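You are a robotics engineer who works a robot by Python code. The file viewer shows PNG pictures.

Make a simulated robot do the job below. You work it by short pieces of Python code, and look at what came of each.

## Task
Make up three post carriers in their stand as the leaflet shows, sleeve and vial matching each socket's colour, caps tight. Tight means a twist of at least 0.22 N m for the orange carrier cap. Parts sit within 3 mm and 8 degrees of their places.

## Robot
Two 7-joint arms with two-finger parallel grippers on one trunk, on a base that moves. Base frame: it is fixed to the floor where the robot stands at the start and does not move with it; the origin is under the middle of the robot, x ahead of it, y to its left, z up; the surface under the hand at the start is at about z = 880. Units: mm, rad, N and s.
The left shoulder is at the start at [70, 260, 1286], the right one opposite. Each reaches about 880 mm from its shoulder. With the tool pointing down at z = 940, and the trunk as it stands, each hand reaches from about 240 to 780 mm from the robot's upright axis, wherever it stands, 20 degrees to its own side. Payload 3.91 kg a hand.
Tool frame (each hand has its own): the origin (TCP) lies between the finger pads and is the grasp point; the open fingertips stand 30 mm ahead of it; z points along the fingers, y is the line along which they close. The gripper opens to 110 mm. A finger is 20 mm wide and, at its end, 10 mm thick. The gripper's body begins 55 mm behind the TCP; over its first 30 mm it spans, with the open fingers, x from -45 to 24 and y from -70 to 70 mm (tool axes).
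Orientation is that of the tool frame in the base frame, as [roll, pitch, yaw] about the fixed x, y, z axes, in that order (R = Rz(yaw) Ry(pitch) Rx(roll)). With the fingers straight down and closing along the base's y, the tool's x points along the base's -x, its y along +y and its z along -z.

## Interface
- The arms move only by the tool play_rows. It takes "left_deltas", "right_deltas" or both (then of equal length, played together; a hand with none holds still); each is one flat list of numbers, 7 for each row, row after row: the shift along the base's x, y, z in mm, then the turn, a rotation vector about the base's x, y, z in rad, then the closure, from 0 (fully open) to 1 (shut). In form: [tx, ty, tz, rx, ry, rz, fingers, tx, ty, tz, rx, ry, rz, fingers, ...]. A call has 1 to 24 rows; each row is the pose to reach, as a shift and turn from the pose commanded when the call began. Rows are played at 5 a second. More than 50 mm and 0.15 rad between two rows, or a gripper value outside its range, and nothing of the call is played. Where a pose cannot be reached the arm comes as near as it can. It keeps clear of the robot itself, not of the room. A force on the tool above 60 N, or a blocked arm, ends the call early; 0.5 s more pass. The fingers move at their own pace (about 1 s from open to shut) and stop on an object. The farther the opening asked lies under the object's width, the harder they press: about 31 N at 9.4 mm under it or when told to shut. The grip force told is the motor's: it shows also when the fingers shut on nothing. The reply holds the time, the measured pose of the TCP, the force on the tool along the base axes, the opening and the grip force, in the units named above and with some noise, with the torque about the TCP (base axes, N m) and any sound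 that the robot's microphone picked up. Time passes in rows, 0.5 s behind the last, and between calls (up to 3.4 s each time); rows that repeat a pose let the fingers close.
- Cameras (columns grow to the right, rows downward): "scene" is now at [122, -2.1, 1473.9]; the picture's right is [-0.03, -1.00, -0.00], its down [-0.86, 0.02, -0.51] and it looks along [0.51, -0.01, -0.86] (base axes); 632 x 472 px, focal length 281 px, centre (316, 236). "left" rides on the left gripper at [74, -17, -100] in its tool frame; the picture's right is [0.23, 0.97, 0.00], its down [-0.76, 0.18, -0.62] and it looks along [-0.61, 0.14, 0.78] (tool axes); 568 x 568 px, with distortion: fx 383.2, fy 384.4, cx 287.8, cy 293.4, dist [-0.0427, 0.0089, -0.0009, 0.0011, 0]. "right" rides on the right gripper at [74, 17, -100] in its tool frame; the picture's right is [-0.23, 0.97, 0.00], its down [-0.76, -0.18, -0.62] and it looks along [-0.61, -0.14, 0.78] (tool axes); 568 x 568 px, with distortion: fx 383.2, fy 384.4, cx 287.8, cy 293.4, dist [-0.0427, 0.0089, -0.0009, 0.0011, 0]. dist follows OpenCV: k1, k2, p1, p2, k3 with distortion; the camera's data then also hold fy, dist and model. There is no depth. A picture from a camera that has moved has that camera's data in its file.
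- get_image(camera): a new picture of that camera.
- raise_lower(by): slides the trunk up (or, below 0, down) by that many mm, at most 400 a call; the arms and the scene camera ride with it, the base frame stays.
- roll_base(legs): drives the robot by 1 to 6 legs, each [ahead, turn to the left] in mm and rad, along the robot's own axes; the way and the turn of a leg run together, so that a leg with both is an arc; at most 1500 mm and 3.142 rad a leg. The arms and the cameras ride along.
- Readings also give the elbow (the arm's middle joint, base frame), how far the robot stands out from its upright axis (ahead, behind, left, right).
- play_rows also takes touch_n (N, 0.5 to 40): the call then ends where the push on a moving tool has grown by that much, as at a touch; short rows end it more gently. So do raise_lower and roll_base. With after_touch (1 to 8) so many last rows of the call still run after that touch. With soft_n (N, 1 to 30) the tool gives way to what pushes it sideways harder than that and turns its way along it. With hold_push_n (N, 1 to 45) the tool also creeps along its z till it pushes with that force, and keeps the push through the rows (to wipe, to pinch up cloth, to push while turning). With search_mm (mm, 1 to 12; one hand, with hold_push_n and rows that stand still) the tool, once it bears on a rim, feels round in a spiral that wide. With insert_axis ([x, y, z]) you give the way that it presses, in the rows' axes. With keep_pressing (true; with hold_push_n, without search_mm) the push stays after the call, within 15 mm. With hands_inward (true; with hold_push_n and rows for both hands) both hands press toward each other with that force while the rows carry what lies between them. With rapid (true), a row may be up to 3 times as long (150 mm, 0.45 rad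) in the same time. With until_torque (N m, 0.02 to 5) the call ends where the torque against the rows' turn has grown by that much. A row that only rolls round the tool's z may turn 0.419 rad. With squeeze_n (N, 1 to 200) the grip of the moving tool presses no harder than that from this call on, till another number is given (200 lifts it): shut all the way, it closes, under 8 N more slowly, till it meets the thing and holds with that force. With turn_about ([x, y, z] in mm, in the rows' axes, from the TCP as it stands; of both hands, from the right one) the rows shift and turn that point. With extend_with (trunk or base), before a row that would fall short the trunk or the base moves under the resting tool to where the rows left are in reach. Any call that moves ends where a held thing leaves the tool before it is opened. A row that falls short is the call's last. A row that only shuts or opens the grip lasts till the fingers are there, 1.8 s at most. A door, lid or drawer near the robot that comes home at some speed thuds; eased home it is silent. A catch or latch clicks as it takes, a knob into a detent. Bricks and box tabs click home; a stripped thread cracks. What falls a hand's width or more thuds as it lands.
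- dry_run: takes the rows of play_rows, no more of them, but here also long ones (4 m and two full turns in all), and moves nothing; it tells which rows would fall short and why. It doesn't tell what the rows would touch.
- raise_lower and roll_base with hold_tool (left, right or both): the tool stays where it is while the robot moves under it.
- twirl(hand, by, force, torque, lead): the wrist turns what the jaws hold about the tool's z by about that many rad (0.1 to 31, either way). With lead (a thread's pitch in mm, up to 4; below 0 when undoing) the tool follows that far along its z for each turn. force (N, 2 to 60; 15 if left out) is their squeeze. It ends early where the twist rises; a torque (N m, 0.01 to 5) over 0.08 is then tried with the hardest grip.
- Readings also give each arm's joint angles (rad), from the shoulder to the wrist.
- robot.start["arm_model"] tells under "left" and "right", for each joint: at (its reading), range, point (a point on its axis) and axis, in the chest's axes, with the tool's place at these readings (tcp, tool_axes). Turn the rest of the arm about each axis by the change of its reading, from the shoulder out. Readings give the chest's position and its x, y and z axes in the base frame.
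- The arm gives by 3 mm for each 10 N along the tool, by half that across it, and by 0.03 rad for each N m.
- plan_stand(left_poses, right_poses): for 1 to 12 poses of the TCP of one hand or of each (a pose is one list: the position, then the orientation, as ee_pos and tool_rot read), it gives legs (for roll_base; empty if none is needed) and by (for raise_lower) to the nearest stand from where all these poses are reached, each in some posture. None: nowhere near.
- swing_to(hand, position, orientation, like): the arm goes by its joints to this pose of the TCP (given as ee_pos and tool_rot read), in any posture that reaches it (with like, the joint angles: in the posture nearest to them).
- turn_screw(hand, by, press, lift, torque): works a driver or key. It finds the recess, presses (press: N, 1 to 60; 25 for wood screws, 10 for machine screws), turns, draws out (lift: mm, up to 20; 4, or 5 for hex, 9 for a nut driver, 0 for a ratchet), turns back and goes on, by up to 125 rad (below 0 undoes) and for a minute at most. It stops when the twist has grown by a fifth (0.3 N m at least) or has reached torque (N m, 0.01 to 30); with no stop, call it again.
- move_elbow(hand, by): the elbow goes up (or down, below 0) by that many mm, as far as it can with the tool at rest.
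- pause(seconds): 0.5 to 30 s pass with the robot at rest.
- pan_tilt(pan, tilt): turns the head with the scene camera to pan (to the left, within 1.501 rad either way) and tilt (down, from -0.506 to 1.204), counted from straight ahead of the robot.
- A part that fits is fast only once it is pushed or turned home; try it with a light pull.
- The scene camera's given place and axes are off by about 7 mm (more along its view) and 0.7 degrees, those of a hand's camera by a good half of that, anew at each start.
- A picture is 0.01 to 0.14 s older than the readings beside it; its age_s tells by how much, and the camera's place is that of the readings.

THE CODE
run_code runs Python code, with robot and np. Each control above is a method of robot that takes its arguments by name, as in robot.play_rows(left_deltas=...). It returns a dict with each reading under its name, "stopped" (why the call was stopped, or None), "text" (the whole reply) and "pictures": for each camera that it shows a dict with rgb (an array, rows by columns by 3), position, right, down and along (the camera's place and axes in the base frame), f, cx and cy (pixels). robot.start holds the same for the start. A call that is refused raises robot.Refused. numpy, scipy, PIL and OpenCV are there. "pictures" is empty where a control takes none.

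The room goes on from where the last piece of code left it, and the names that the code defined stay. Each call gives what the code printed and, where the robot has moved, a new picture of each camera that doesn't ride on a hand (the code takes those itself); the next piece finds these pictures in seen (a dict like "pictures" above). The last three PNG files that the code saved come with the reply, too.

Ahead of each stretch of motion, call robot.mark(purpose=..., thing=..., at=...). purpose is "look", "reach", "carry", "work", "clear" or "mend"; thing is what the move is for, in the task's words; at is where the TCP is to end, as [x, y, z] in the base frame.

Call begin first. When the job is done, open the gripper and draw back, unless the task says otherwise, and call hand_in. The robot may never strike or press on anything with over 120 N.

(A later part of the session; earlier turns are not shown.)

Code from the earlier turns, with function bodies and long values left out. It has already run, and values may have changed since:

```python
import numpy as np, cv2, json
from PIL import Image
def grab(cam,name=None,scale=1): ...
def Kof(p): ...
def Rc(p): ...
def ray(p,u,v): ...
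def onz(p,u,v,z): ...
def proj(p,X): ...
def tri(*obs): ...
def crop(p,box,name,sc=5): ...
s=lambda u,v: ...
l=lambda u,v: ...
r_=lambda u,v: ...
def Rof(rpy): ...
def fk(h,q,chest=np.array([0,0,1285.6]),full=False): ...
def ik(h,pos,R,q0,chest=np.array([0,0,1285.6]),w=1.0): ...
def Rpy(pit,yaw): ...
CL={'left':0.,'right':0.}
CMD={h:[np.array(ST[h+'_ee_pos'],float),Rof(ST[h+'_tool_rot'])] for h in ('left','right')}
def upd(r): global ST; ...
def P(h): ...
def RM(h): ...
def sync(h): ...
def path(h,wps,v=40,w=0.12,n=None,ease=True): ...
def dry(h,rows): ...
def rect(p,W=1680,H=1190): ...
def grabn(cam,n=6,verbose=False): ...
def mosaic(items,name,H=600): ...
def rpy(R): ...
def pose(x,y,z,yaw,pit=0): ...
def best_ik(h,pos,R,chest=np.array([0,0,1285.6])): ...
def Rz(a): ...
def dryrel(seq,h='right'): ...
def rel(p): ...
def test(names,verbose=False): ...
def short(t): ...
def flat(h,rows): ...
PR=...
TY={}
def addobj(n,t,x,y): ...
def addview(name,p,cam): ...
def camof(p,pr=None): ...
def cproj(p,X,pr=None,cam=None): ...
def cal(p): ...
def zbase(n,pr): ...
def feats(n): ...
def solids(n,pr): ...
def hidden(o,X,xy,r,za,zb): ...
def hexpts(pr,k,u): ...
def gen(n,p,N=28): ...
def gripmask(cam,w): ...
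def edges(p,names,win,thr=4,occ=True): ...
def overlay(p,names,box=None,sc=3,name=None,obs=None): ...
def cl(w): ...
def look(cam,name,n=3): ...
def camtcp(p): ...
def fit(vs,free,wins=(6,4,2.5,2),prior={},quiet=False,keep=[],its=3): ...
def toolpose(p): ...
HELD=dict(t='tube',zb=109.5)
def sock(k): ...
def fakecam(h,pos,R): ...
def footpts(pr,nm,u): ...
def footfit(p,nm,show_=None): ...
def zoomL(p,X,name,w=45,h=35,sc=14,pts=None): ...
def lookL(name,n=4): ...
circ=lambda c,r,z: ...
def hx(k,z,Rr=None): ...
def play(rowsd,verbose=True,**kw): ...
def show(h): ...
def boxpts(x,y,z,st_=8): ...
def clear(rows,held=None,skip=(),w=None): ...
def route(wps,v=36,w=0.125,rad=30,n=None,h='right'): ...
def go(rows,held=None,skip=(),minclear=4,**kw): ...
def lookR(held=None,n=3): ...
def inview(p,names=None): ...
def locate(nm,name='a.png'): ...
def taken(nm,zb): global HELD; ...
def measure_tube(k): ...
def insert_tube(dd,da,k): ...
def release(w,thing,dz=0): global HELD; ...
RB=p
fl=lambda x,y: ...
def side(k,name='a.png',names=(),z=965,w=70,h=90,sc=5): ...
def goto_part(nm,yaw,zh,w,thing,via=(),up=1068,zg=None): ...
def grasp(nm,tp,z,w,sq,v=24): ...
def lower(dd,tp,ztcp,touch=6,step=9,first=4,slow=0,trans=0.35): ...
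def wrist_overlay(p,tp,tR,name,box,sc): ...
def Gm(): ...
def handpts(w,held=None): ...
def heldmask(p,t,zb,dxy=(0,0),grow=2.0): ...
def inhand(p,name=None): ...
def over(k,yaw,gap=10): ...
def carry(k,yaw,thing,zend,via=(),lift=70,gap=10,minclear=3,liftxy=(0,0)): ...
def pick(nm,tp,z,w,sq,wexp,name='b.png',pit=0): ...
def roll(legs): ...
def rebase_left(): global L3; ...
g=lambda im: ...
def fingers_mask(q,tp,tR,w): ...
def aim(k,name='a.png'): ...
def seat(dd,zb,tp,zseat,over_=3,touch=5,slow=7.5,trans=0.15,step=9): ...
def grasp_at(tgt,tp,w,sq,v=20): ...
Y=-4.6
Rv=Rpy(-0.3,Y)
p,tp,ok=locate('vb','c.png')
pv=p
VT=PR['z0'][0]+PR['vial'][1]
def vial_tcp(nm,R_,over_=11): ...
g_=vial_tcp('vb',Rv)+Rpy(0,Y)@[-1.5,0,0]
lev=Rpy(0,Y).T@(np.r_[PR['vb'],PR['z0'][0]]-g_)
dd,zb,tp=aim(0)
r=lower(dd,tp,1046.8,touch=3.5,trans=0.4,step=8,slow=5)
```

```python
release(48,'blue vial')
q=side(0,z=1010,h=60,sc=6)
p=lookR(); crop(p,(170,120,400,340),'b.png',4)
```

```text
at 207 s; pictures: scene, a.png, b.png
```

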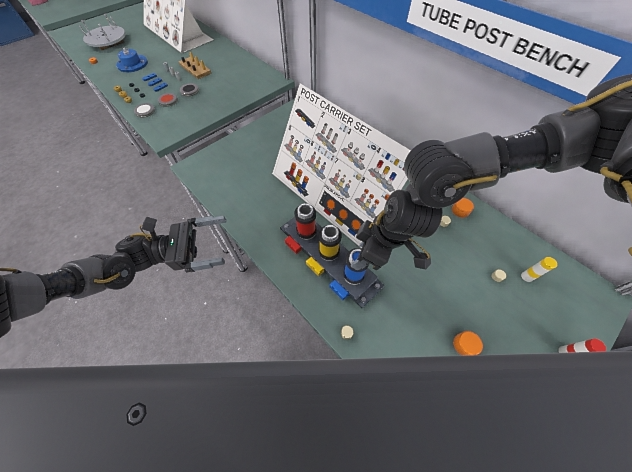

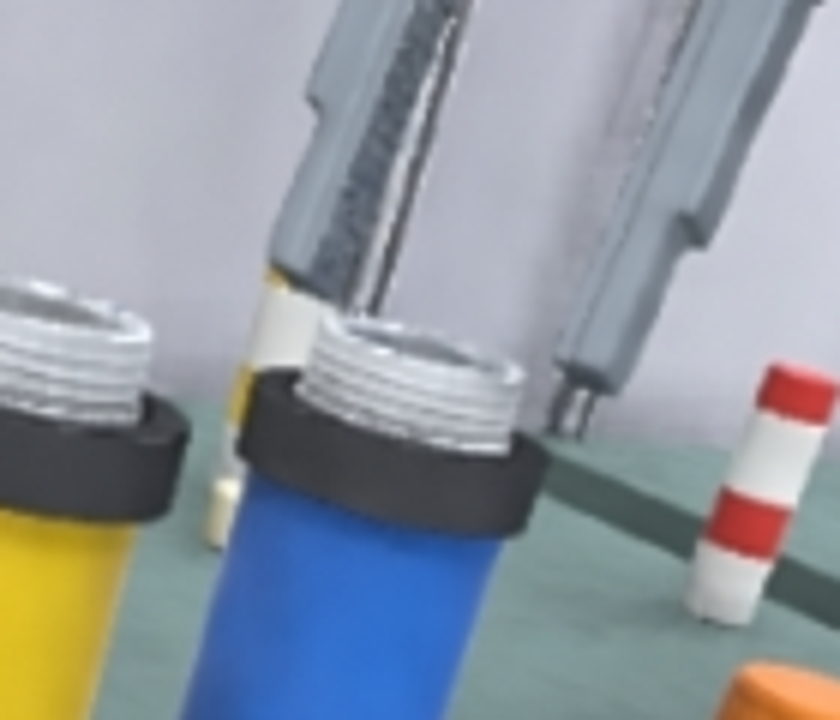

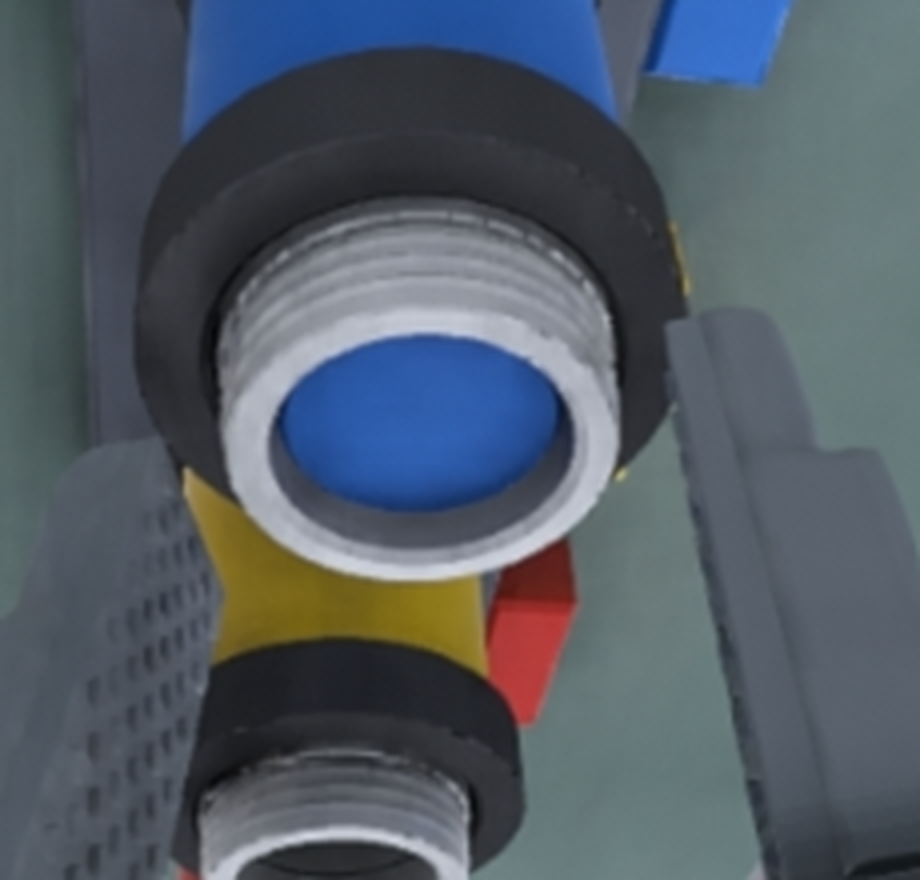

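```python
Y=-4.5
def fetch_vial(nm,thing,via,Y):
    Rv=Rpy(0,Y); g_=vial_tcp(nm,Rv,9.5); hov=g_+[0,0,32]
    p0,Rg=CMD['right']; robot.mark(purpose='reach',thing=thing,at=g_.round().tolist())
    back=(np.array(via[-1])-hov)[:2]; back/=np.linalg.norm(back)
    rows=route([(np.r_[p0[:2],1072],Rg,cl(50))]+[(v_,Rv,cl(50)) for v_ in via]+[(hov+np.r_[back*15,20],Rv,cl(50)),(hov,Rv,cl(50))],v=42,rad=24)
    rows=rows[:-1]+[((rows[-2][0]*.25+rows[-1][0]*.75),rows[-1][1],rows[-1][2]),rows[-1]]
    go(rows,minclear=2); p,tp,ok=locate(nm,'c.png'); assert ok
    g_=vial_tcp(nm,Rv,9.5); r=grasp_at(g_,tp,48,10); assert abs(r['right_width']-29)<3
    taken(nm,g_[2]-PR['z0'][0]); HELD.update(wins=(10,6,3,2),pit=0); inhand(lookR(),None)
fetch_vial('vy','yellow vial',[(540,-10,1068)],Y)
carry(1,-4.4,'yellow vial into the yellow carrier',1045,via=[((480,120,1155),-4.45)],lift=60,minclear=6)
dd,zb,tp=aim(1)
```

```text
15 rows; clear {'Tb': (13.9, 0), 'vy': (24.7, 14)} | every row is in reach
right pos [ 690.3 -215.5 1024.1] cmd [ 689.43 -213.26 1026.19] yaw 1.782 z [-0.003, -0.005] F [0.2, 0.4, 0.5] T [-0.02, -0.03, -0.02] w 49.4 gf 0.1 q [1.59, 1.26, -2.13, 1.53, -1.03, 0.03, 0.72]
vy [ 687.64 -211.47] moved [-1.79  1.78] edge pts 72 med 0.1 | tool [ 689.49 -214.93 1024.02] cmd-tool [-0.06  1.67  2.17] tilt [-2.1 -3.1]
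clear {'vy': (8.8, 2)}
right pos [ 688.4 -212.9  994.5] cmd [ 687.62 -210.89  995.27] yaw 1.779 z [0.003, 0.001] F [-0.7, -0.5, 0.3] T [0.0, 0.0, -0.01] w 29.0 gf 8.9 q [1.5, 1.23, -2.13, 1.49, -0.94, 0.02, 0.72]
in hand [ -0.96   0.77 113.8 ] pts 53 med 0.25
18 rows; clear {'Ty': (9.9, 17), 'table': (12.3, 0), 'Uy': (23.1, 17)} | every row is in reach
right pos [ 417.7  267.3 1134.4] cmd [ 417.79  267.36 1136.9 ] yaw 1.881 z [0.002, -0.004] F [-0.3, 0.7, -0.7] T [-0.01, -0.01, 0.02] w 29.0 gf 9.1 q [1.76, 0.09, -1.95, 1.7, -1.19, 0.14, 1.96]
in hand [ -0.68   0.74 113.3 ] pts 53 med 0.33
tube [416.83 267.5  890.3 ] | part [ 416.54  267.7  1022.77] (hand camera alone [ 416.61  268.08 1021.92] ) | shift [ 0.28 -0.2 ] cmd-tool [ 0.46 -0.44  1.47] tilt [ 1.9 -2.5]
at 218 s; pictures: scene, c.png, a.png
```

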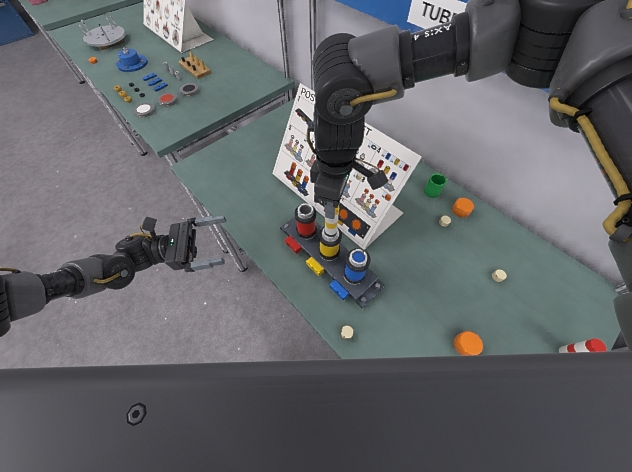

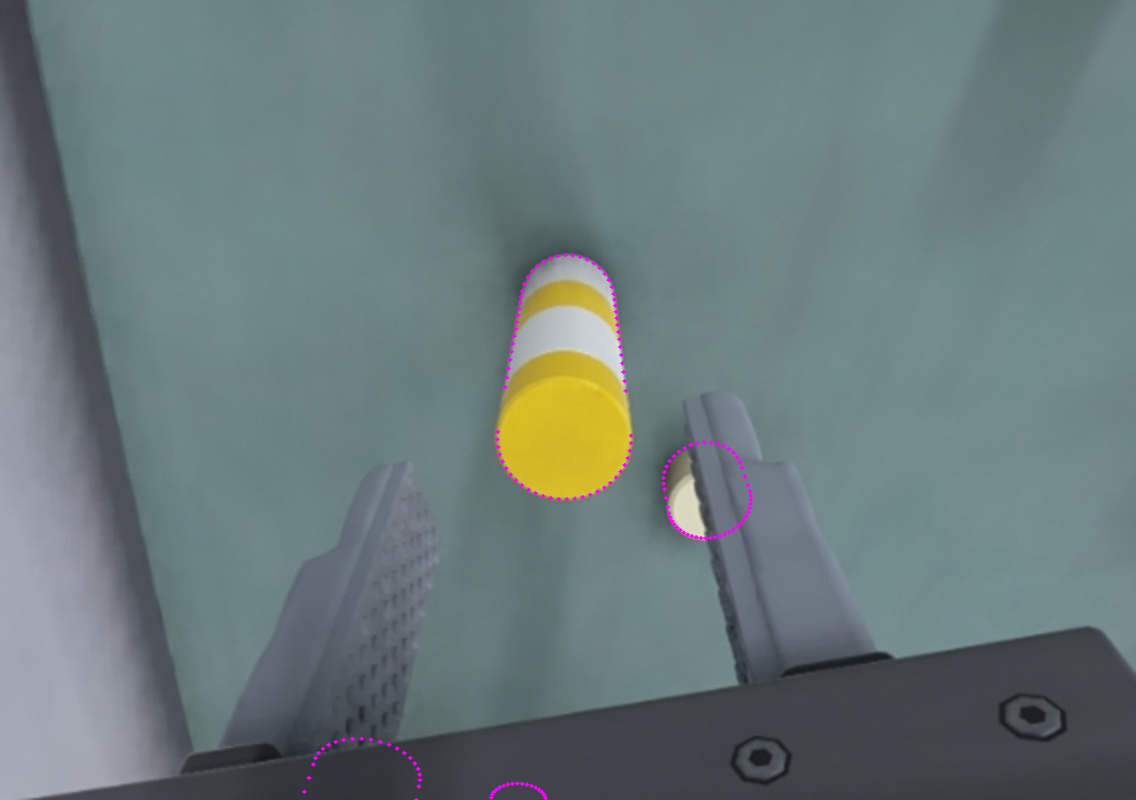

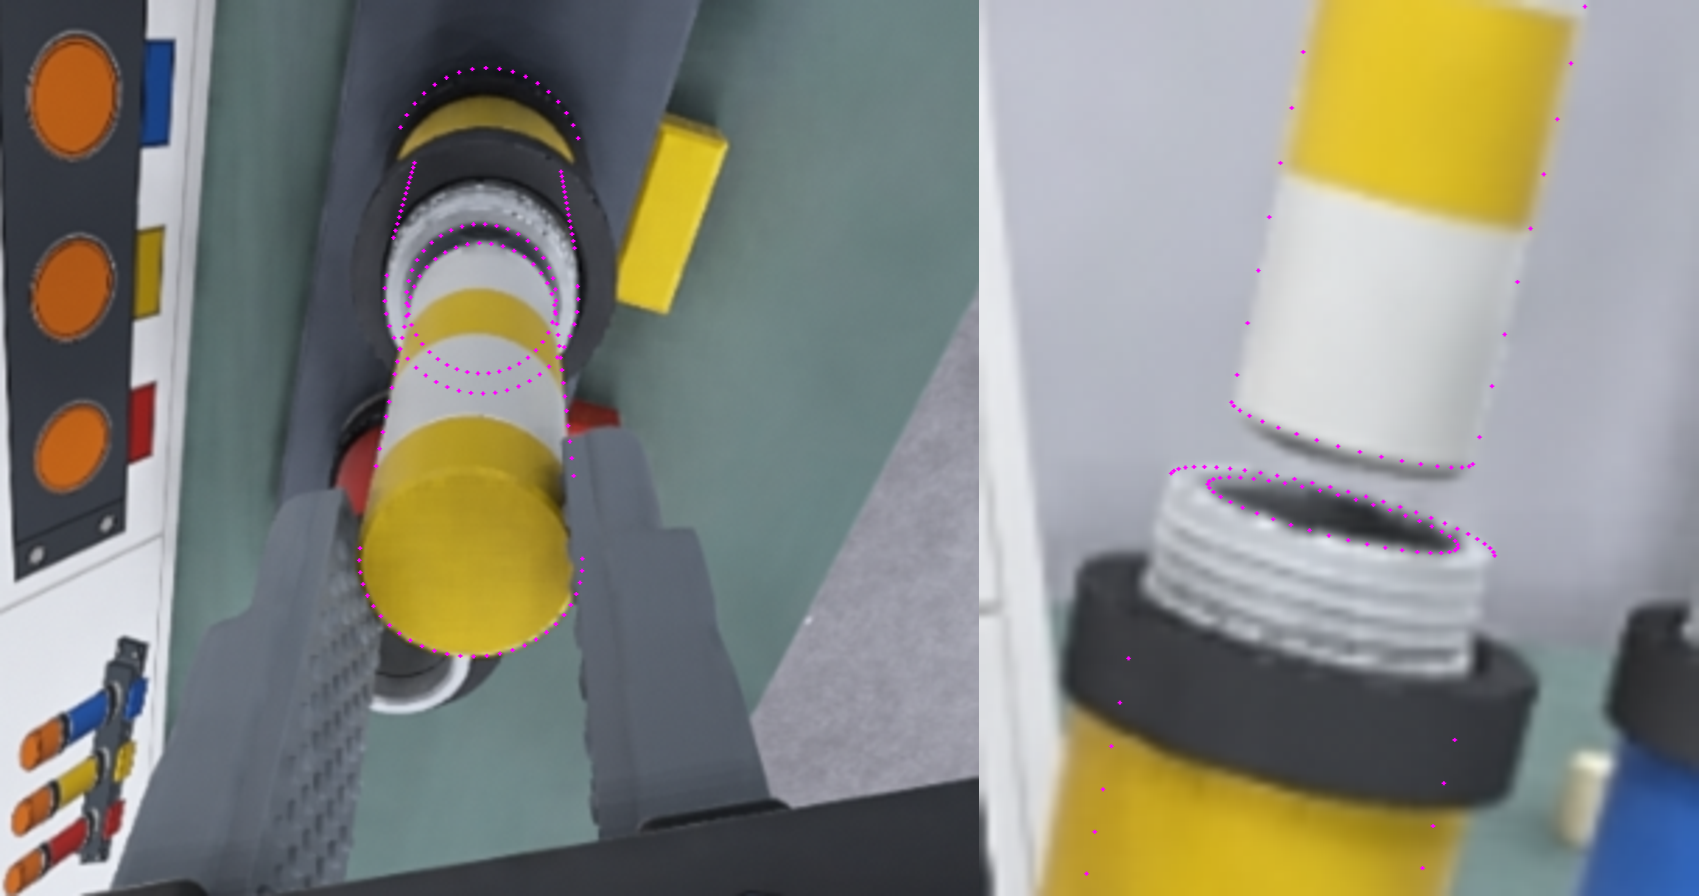

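```python
r=lower(dd,tp,1046.0,touch=3.5,trans=0.4,step=8,slow=5); assert P('right')[2]<1050
release(48,'yellow vial')
p=lookR(); crop(p,(170,120,400,340),'b.png',3)
fetch_vial('vr','red vial',[(505,50,1068),(545,-200,1062)],-4.5)
carry(2,-4.4,'red vial into the red carrier',1045,via=[((540,-130,1110),-4.5),((465,140,1158),-4.45)],lift=40,liftxy=(4,8),minclear=6)
dd,zb,tp=aim(2)
```

```text
right pos [ 419.1  265.8 1045.6] cmd [ 417.61  267.59 1046.  ] yaw 1.883 z [0.001, -0.002] F [-1.0, 0.7, -0.6] T [-0.01, 0.0, -0.01] w 29.0 gf 8.6 q [1.59, 0.06, -2.05, 1.59, -1.1, 0.01, 1.88]
19 rows; clear {'Ty': (13.8, 0), 'vr': (24.7, 18)} | every row is in reach
right pos [ 542.5 -346.3 1026.5] cmd [ 540.1  -343.17 1026.19] yaw 1.786 z [0.0, 0.006] F [-0.3, 1.0, -0.1] T [0.0, -0.01, -0.01] w 50.1 gf 0.0 q [1.66, 1.81, -2.18, 1.94, -1.09, -0.2, 0.54]
vr [ 539.4  -342.11] moved [-0.69  1.06] edge pts 72 med 0.1 | tool [ 541.68 -346.05 1025.94] cmd-tool [-1.58  2.88  0.25] tilt [1.  4.1]
clear {'vr': (8.8, 3)}
right pos [ 541.9 -344.3  995.2] cmd [ 538.85 -341.1   994.32] yaw 1.783 z [-0.008, 0.0] F [0.8, 0.0, 0.7] T [-0.01, 0.0, 0.01] w 29.0 gf 8.4 q [1.59, 1.73, -2.29, 1.88, -0.9, -0.2, 0.54]
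in hand [ -2.38   0.64 113.92] pts 53 med 0.19
21 rows; clear {'Tr': (9.9, 20), 'table': (11.4, 0), 'Ur': (23.1, 20)} | every row is in reach
right pos [ 436.7  356.3 1137.5] cmd [ 435.18  358.97 1137.02] yaw 1.882 z [0.001, -0.001] F [-0.5, 0.7, -0.3] T [0.0, 0.01, 0.03] w 29.0 gf 8.9 q [1.73, -0.13, -2.01, 1.21, -1.19, 0.31, 1.72]
in hand [ -2.15   0.61 113.62] pts 52 med 0.22
tube [433.77 361.04 890.3 ] | part [ 434.66  358.65 1023.72] (hand camera alone [ 434.94  358.8  1022.61] ) | shift [-0.89  2.39] cmd-tool [-0.59  2.02 -0.06] tilt [ 1.8 -0.4]
at 235 s; pictures: scene, b.png, c.png, a.png
```

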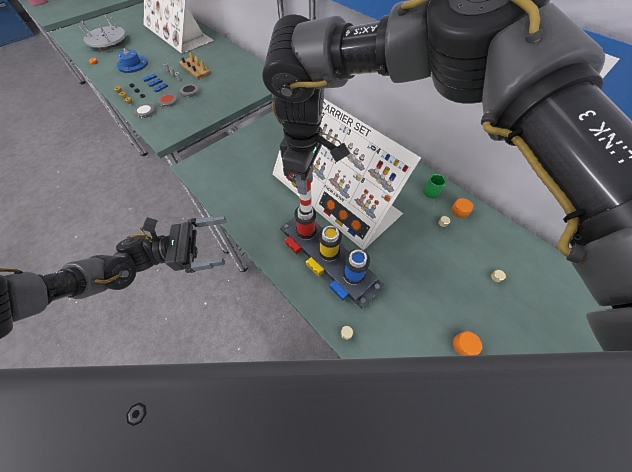

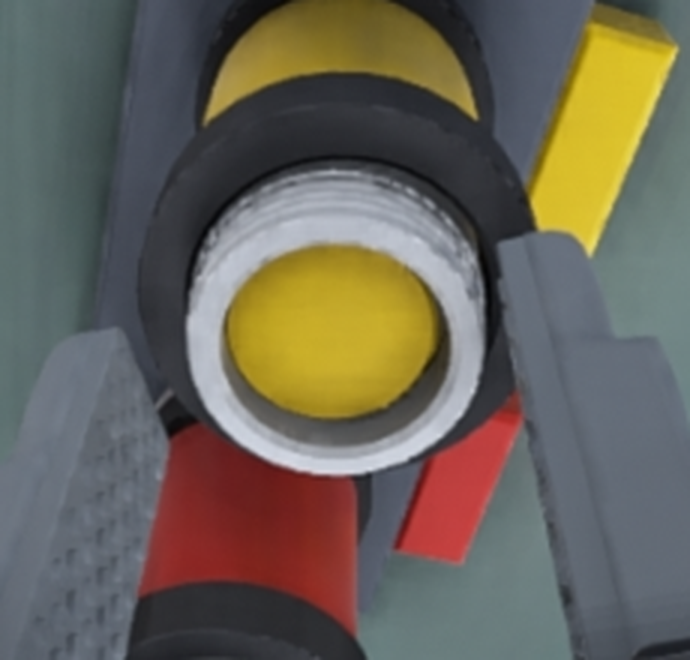

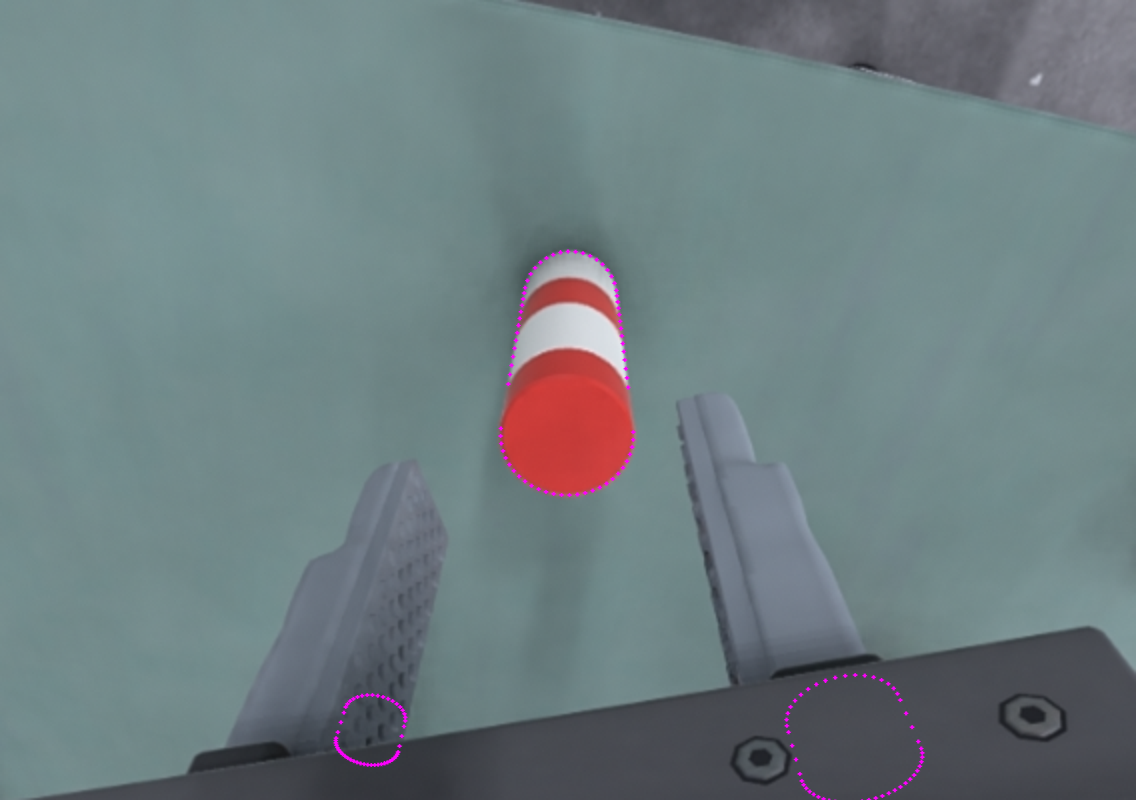

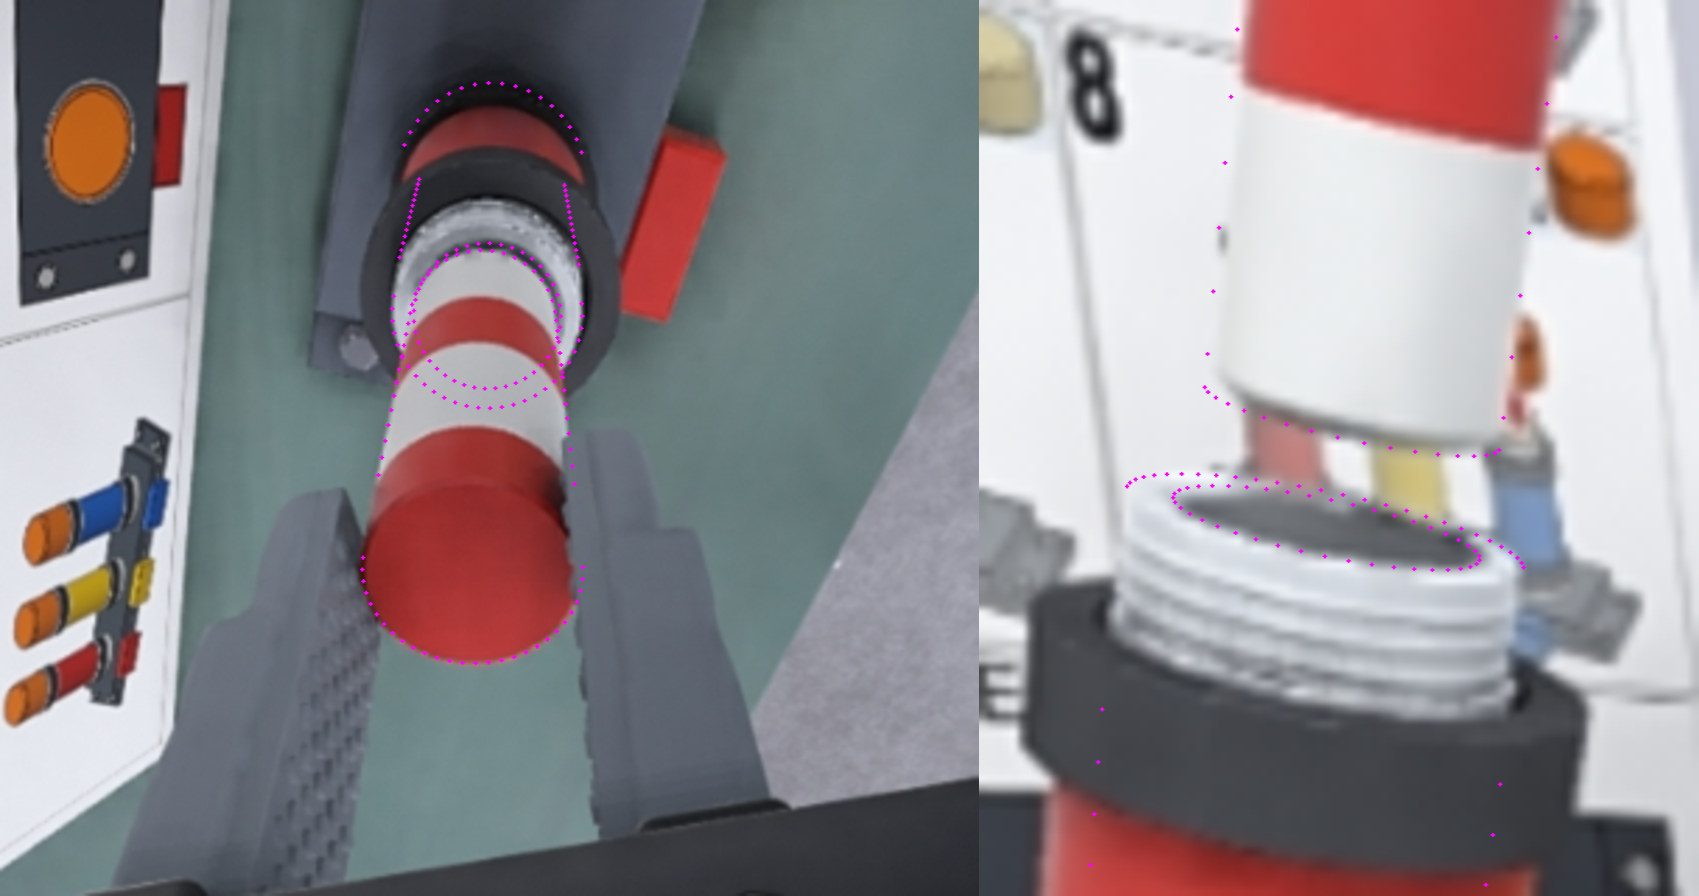

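```python
print(dd,zb,tp,P('right'),CMD['right'] if isinstance(CMD,dict) else CMD)
import inspect
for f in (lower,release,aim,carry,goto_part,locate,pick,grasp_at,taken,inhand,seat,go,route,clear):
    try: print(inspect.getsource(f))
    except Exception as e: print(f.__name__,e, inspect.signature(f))
```

```text
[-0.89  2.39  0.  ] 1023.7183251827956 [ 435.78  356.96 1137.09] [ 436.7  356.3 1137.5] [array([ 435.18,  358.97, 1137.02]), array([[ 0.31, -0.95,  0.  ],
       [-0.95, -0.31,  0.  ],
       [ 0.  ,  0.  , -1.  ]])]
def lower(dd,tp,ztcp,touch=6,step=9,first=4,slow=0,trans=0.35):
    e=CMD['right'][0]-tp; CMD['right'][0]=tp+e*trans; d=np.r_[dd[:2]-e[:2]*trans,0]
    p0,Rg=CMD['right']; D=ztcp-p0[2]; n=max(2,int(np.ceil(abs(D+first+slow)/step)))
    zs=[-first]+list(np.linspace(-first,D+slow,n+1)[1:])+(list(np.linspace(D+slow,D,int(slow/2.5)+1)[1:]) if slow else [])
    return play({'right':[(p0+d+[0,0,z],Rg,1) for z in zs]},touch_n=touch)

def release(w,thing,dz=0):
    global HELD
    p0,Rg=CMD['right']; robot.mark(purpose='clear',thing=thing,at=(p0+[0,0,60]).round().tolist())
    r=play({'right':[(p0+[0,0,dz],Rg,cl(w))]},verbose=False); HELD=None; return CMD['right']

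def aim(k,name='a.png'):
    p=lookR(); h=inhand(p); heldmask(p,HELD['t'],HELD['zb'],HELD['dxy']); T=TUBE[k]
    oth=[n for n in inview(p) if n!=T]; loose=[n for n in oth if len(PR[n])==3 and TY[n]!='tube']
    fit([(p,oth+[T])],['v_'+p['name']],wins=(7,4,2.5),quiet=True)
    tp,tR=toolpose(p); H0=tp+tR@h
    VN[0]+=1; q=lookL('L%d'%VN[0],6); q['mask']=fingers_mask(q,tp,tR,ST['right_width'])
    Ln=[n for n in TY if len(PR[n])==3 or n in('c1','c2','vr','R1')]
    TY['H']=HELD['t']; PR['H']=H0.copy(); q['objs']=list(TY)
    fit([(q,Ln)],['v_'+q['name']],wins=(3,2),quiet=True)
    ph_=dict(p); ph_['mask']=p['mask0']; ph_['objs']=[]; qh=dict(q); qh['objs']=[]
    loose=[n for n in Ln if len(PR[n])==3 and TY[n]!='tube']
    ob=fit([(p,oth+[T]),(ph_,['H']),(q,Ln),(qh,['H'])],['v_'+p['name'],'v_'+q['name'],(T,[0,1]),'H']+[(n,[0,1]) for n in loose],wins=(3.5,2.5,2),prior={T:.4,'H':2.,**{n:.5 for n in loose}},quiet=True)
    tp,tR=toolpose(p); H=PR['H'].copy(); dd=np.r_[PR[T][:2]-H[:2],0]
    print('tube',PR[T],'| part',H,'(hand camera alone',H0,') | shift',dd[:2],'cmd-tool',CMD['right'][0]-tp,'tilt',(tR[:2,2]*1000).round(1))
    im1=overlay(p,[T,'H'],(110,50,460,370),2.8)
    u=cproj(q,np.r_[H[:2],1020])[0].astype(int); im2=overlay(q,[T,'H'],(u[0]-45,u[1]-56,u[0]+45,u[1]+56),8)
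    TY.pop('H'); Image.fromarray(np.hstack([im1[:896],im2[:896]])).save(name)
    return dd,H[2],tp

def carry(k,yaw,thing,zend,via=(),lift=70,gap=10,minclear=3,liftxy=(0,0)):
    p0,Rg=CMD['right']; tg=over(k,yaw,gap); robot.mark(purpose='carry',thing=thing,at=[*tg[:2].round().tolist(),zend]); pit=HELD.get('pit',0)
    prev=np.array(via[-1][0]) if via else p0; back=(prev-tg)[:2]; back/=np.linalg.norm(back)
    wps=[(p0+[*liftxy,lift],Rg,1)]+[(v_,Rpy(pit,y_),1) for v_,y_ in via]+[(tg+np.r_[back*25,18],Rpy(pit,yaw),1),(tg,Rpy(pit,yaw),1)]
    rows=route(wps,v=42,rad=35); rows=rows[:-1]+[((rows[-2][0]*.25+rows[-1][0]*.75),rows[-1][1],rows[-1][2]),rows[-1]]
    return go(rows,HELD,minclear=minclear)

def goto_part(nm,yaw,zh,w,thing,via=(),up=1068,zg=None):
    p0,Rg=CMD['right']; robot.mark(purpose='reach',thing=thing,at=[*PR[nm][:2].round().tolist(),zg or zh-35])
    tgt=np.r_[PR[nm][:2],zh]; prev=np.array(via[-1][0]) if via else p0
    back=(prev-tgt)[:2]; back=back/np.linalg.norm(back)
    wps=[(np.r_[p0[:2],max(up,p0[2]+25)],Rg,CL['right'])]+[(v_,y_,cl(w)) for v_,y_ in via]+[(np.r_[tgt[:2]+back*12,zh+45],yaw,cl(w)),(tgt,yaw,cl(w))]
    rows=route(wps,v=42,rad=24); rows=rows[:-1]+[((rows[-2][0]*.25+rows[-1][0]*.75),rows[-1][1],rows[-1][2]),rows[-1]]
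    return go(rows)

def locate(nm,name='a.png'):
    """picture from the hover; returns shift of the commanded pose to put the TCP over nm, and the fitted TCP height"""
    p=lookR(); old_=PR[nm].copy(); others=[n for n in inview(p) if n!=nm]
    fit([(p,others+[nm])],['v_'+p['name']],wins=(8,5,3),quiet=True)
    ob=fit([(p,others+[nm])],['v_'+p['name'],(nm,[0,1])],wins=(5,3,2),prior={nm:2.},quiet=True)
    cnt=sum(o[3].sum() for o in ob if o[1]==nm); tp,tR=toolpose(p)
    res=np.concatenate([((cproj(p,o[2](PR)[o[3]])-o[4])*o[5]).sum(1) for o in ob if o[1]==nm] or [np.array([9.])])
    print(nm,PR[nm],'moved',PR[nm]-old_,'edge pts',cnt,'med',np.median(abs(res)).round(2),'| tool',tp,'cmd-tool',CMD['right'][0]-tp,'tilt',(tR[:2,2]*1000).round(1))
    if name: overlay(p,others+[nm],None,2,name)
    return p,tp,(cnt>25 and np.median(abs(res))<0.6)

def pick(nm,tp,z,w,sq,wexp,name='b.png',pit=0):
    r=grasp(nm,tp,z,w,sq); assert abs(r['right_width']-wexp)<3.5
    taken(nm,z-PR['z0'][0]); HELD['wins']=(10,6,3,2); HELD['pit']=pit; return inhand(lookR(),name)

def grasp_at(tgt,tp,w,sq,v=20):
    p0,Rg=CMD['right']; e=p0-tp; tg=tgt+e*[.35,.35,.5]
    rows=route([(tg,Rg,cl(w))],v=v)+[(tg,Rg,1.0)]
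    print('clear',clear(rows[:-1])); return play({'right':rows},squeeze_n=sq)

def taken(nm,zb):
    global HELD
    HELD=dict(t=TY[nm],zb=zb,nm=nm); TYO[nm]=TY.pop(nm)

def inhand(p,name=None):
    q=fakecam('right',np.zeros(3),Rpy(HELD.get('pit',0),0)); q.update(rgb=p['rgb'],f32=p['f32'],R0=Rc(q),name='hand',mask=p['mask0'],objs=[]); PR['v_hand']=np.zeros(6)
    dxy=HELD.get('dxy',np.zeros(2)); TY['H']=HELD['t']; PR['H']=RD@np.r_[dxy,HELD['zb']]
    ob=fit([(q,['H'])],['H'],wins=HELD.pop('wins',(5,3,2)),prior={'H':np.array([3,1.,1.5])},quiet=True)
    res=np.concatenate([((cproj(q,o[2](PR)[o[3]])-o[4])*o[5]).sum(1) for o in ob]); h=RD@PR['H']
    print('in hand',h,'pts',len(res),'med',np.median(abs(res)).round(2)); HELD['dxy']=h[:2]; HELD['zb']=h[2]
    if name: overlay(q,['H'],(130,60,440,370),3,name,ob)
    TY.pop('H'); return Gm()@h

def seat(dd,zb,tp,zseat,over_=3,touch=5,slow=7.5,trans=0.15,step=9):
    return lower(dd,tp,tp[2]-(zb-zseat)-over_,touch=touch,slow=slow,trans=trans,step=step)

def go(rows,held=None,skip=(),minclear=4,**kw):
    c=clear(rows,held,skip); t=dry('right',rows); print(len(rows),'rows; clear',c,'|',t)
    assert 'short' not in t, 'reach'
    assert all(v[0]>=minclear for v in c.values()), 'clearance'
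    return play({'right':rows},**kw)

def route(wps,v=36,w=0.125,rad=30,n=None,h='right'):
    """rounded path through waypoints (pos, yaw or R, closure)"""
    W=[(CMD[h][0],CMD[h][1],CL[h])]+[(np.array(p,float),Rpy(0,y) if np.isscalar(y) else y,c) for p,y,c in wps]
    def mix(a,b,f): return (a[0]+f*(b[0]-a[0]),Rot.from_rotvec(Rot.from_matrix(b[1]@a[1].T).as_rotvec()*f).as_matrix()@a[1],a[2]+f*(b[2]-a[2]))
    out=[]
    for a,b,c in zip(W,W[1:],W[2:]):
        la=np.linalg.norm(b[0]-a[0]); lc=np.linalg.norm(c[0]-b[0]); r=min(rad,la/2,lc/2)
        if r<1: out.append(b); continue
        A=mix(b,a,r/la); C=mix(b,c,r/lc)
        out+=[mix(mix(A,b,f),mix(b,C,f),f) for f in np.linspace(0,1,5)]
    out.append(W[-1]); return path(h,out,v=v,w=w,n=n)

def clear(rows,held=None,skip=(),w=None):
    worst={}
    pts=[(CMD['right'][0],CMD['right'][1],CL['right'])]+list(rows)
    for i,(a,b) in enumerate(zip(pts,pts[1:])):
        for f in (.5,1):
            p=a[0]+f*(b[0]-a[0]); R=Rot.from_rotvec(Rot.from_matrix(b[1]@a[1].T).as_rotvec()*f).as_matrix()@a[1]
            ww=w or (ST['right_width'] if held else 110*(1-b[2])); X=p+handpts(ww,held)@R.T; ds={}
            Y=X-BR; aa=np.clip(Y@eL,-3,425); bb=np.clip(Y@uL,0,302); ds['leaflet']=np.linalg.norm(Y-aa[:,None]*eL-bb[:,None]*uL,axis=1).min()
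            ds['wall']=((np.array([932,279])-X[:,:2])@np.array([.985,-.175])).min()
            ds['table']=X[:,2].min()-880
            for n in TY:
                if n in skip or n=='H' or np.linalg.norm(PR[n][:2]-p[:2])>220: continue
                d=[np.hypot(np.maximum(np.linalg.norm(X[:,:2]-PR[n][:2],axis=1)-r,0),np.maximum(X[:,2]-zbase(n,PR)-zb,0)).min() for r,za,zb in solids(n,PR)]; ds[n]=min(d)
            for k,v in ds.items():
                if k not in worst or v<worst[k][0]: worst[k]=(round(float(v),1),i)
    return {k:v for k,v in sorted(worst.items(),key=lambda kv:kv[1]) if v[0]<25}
at 235 s; pictures: none, as the robot has not moved
```

```python
r=lower(dd+np.array([0,-0.2,0]),tp,1046.0,touch=3.5,trans=0.25,step=8,slow=5)
print(r['stopped'],P('right'))
assert P('right')[2]<1050
release(48,'red vial')
p=lookR(); Image.fromarray(p['rgb']).resize((1136,1136)).save('a.png')
side(2,'b.png')
print({k:v for k,v in PR.items() if not k.startswith('v_')}); print(TY)
```

```text
right pos [ 434.3  359.1 1044.8] cmd [ 434.88  359.15 1046.  ] yaw 1.882 z [0.001, 0.0] F [-0.1, 0.3, -0.7] T [-0.03, 0.01, -0.01] w 29.0 gf 8.3 q [1.56, -0.18, -2.1, 1.07, -1.09, 0.23, 1.66]
None [ 434.3  359.1 1044.8]
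{'z0': array([879.63]), 'ring': array([29.56, 22.09, 12.77]), 'sleeve': array([25.85, 21.71, 60.91]), 'cap': array([27.05, 30.98]), 'plug': array([14.58, 18.13]), 'vial': array([14.99, 94.06, 14.93, 14.  ]), 'tube': array([ 21.09,  15.73, 122.86,  20.35,  27.83,  13.67,  20.7 ]), 'stand': array([416.02, 267.8 , 901.31,   1.39,  95.02,  21.52]), 'c_left': array([-0.7 ,  3.58, -0.95,  5.79,  6.65,  4.99]), 'c_right': array([ 5.41,  1.17, -3.27,  0.6 , -5.11,  4.52]), 'c_scene': array([ 5.62,  4.85, -1.02,  4.49, -7.63,  2.76]), 'T1': array([ 387.62, -212.48]), 'T2': array([ 551.51, -169.03]), 'T3': array([500.98, 130.76]), 'R1': array([305.59, -61.45]), 'R2': array([462.74,   2.27]), 'R3': array([569.89, -78.29]), 'R4': array([616.23,  34.83]), 'R5': array([ 735.47, -122.88]), 'R6': array([ 692.07, -377.  ]), 'slb': array([331.97,  46.35]), 'sly': array([ 758.7 , -275.93]), 'slg': array([814.97, 129.26]), 'vb': array([625.62, 123.77]), 'vy': array([ 687.64, -211.47]), 'vr': array([ 539.4 , -342.11]), 'p1': array([264.71, 106.82]), 'p2': array([722.4 ,  47.02]), 'p3': array([ 639.66, -146.33]), 'c1': array([ 413.2 , -142.25]), 'c2': array([ 281.88, -269.71]), 'c3': array([798.64,  22.65]), 'T1o': array([ 465.41, -252.65]), 'H': array([ 434.66,  358.65, 1023.72]), 'foot_H': array([ 0.76, 21.  ]), 'Tr': array([433.77, 361.04, 890.3 ]), 'foot_T3': array([ 0.31, 21.  ]), 'foot_T2': array([ 0.32, 21.  ]), 'Ty': array([416.83, 267.5 , 890.3 ]), 'Tb': array([399.16, 173.91, 890.3 ]), 'slr': array([839.92, 423.41]), 'vg': array([796.05, 284.29]), 'Lr': array([432.62, 361.37, 912.09]), 'Ly': array([416.35, 267.97, 911.43]), 'Lb': array([399.03, 174.35, 911.78]), 'Sb': array([399.01, 174.07, 925.65]), 'Sy': array([416.56, 268.72, 925.37]), 'Sr': array([433.32, 361.23, 925.4 ]), 'Ur':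 array([433.02, 361.67, 987.2 ]), 'Uy': array([416.17, 267.02, 987.2 ]), 'Ub': array([399.42, 173.12, 987.2 ])}
{'slg': 'sleeve', 'p1': 'plug', 'p2': 'plug', 'p3': 'plug', 'c1': 'cap', 'c2': 'cap', 'c3': 'cap', 'Tr': 'tube', 'Ty': 'tube', 'Tb': 'tube', 'vg': 'vial', 'Lr': 'ring', 'Ly': 'ring', 'Lb': 'ring', 'Sb': 'sleeve', 'Sy': 'sleeve', 'Sr': 'sleeve', 'Ur': 'ring', 'Uy': 'ring', 'Ub': 'ring'}
at 240 s; pictures: scene, a.png, b.png
```

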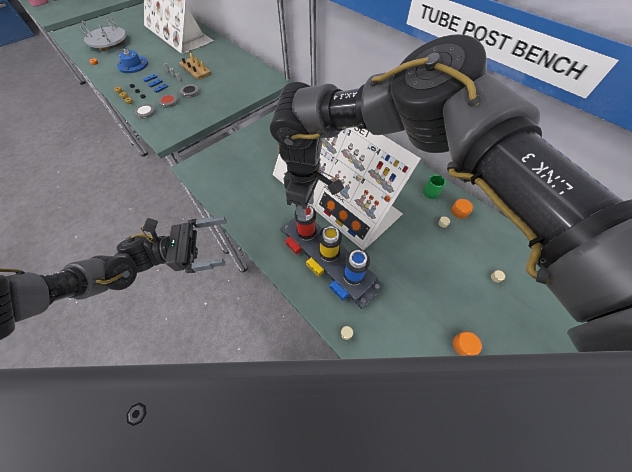

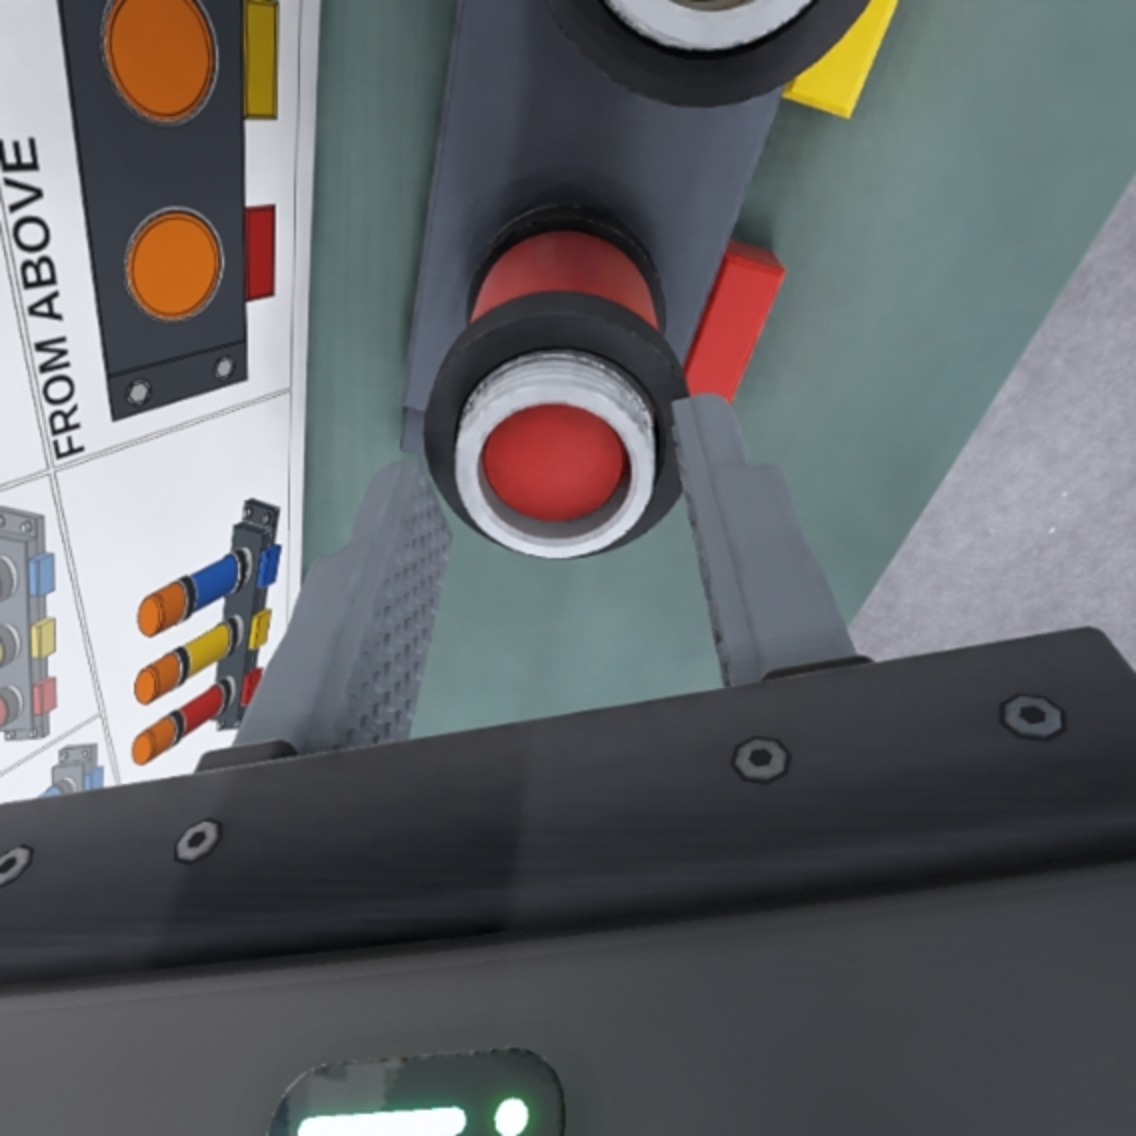

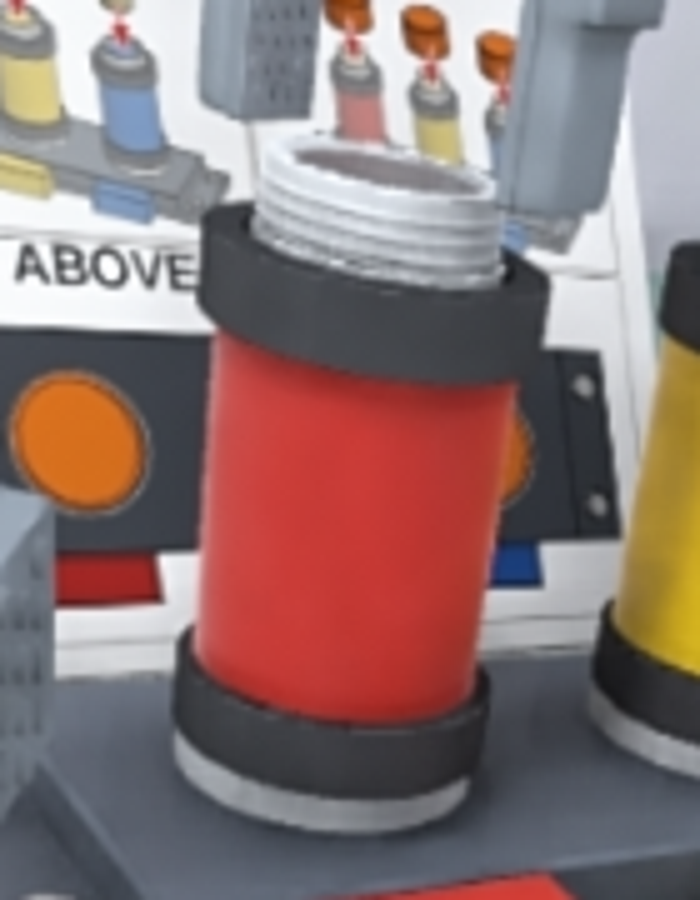

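```python
for yaw in (-4.4,-4.0,-3.6):
  for via in ([((350,230,1060),yaw),((300,150,1000),yaw)],):
    p0,Rg=CMD['right']; tgt=np.r_[PR['p1'][:2],952]
    wps=[(np.r_[p0[:2],1068],Rg,CL['right'])]+[(v_,y_,cl(50)) for v_,y_ in via]+[(tgt+[6,8,25],yaw,cl(50)),(tgt,yaw,cl(50)),(tgt-[0,0,35],yaw,cl(50))]
    rows=route(wps,v=42,rad=24); print(yaw,len(rows),clear(rows),dry('right',rows))
```

```text
-4.4 11 {'table': (7.0, 10), 'p1': (10.4, 10), 'Ub': (12.6, 5), 'Tr': (13.1, 0), 'Tb': (16.8, 5), 'Ty': (18.2, 3), 'Sb': (20.6, 5)} every row is in reach
-4.0 11 {'table': (7.0, 10), 'p1': (10.4, 10), 'Tr': (13.1, 0), 'Ty': (18.2, 3), 'Ub': (22.5, 6)} every row is in reach
-3.6 14 {'table': (7.0, 13), 'p1': (10.4, 13), 'Tr': (12.8, 0), 'Ty': (18.5, 6)} every row is in reach
at 240 s; pictures: scene
```

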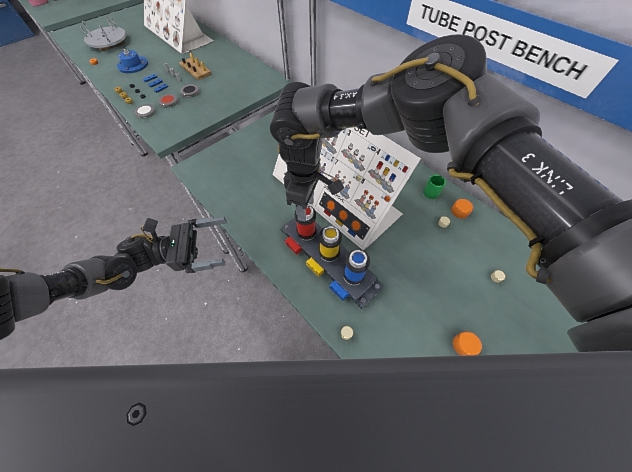

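```python
p=lookR()
fit([(p,['Tr','Ur','Ty','Uy'])],['v_'+p['name']],wins=(7,4,2.5),quiet=True)
from PIL import ImageDraw
sc=7; box=(215,165,345,295)
im=Image.fromarray(p['rgb']).crop(box).resize((130*sc,130*sc),Image.BICUBIC); d=ImageDraw.Draw(im)
a=np.linspace(0,2*np.pi,60)
for z,r_,c in ((1013.2,21.1,'lime'),(1013.2,15.8,'lime'),(1009,15,'yellow'),(1004,15,'cyan')):
    uv=cproj(p,np.c_[PR['Tr'][0]+r_*np.cos(a),PR['Tr'][1]+r_*np.sin(a),np.full(60,z)])
    for u in uv:
        x,y=(u[0]+.5-box[0])*sc,(u[1]+.5-box[1])*sc; d.ellipse((x-1.5,y-1.5,x+1.5,y+1.5),fill=c)
im.save('a.png')
```

```text
at 240 s; pictures: a.png
```

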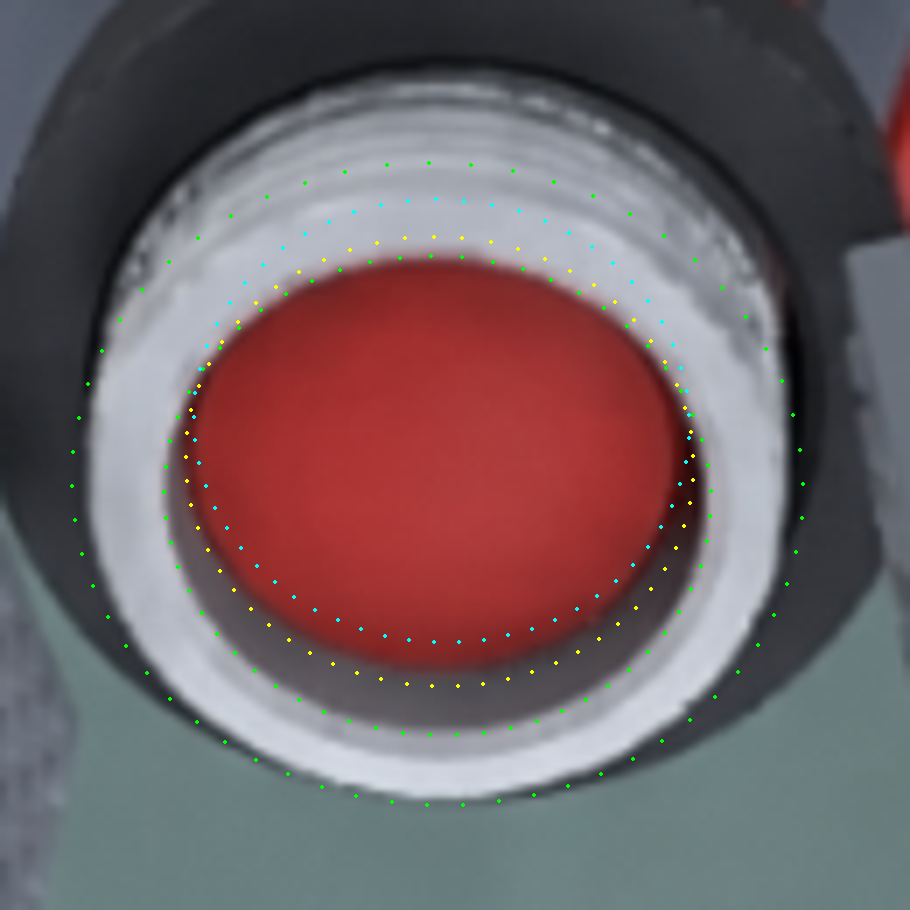

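```python
yaw=-4.2
p0,Rg=CMD['right']; tgt=np.r_[PR['p1'][:2],952]
robot.mark(purpose='reach',thing='cream plug',at=[265,107,918])
wps=[(np.r_[p0[:2],1070],Rg,CL['right']),((345,235,1060),yaw,cl(50)),((292,145,1005),yaw,cl(50)),(tgt+[4,6,25],yaw,cl(50)),(tgt,yaw,cl(50))]
rows=route(wps,v=42,rad=24); rows=rows[:-1]+[((rows[-2][0]*.25+rows[-1][0]*.75),rows[-1][1],rows[-1][2]),rows[-1]]
go(rows)
p,tp,ok=locate('p1','c.png'); print(ok)
```

```text
12 rows; clear {'Tr': (13.1, 0), 'Ty': (17.6, 4), 'Ub': (22.9, 6)} | every row is in reach
right pos [263.9 108.5 952. ] cmd [264.71 106.82 952.  ] yaw 2.081 z [0.001, -0.001] F [-0.3, -0.1, -0.7] T [-0.04, -0.02, 0.03] w 50.1 gf 0.1 q [1.32, -0.02, -2.24, 2.09, -1.1, -0.54, 2.22]
p1 [265.22 107.53] moved [0.51 0.71] edge pts 52 med 0.18 | tool [263.61 109.45 950.93] cmd-tool [ 1.1  -2.63  1.07] tilt [ 1.4 -0.8]
True
at 243 s; pictures: scene, c.png
```

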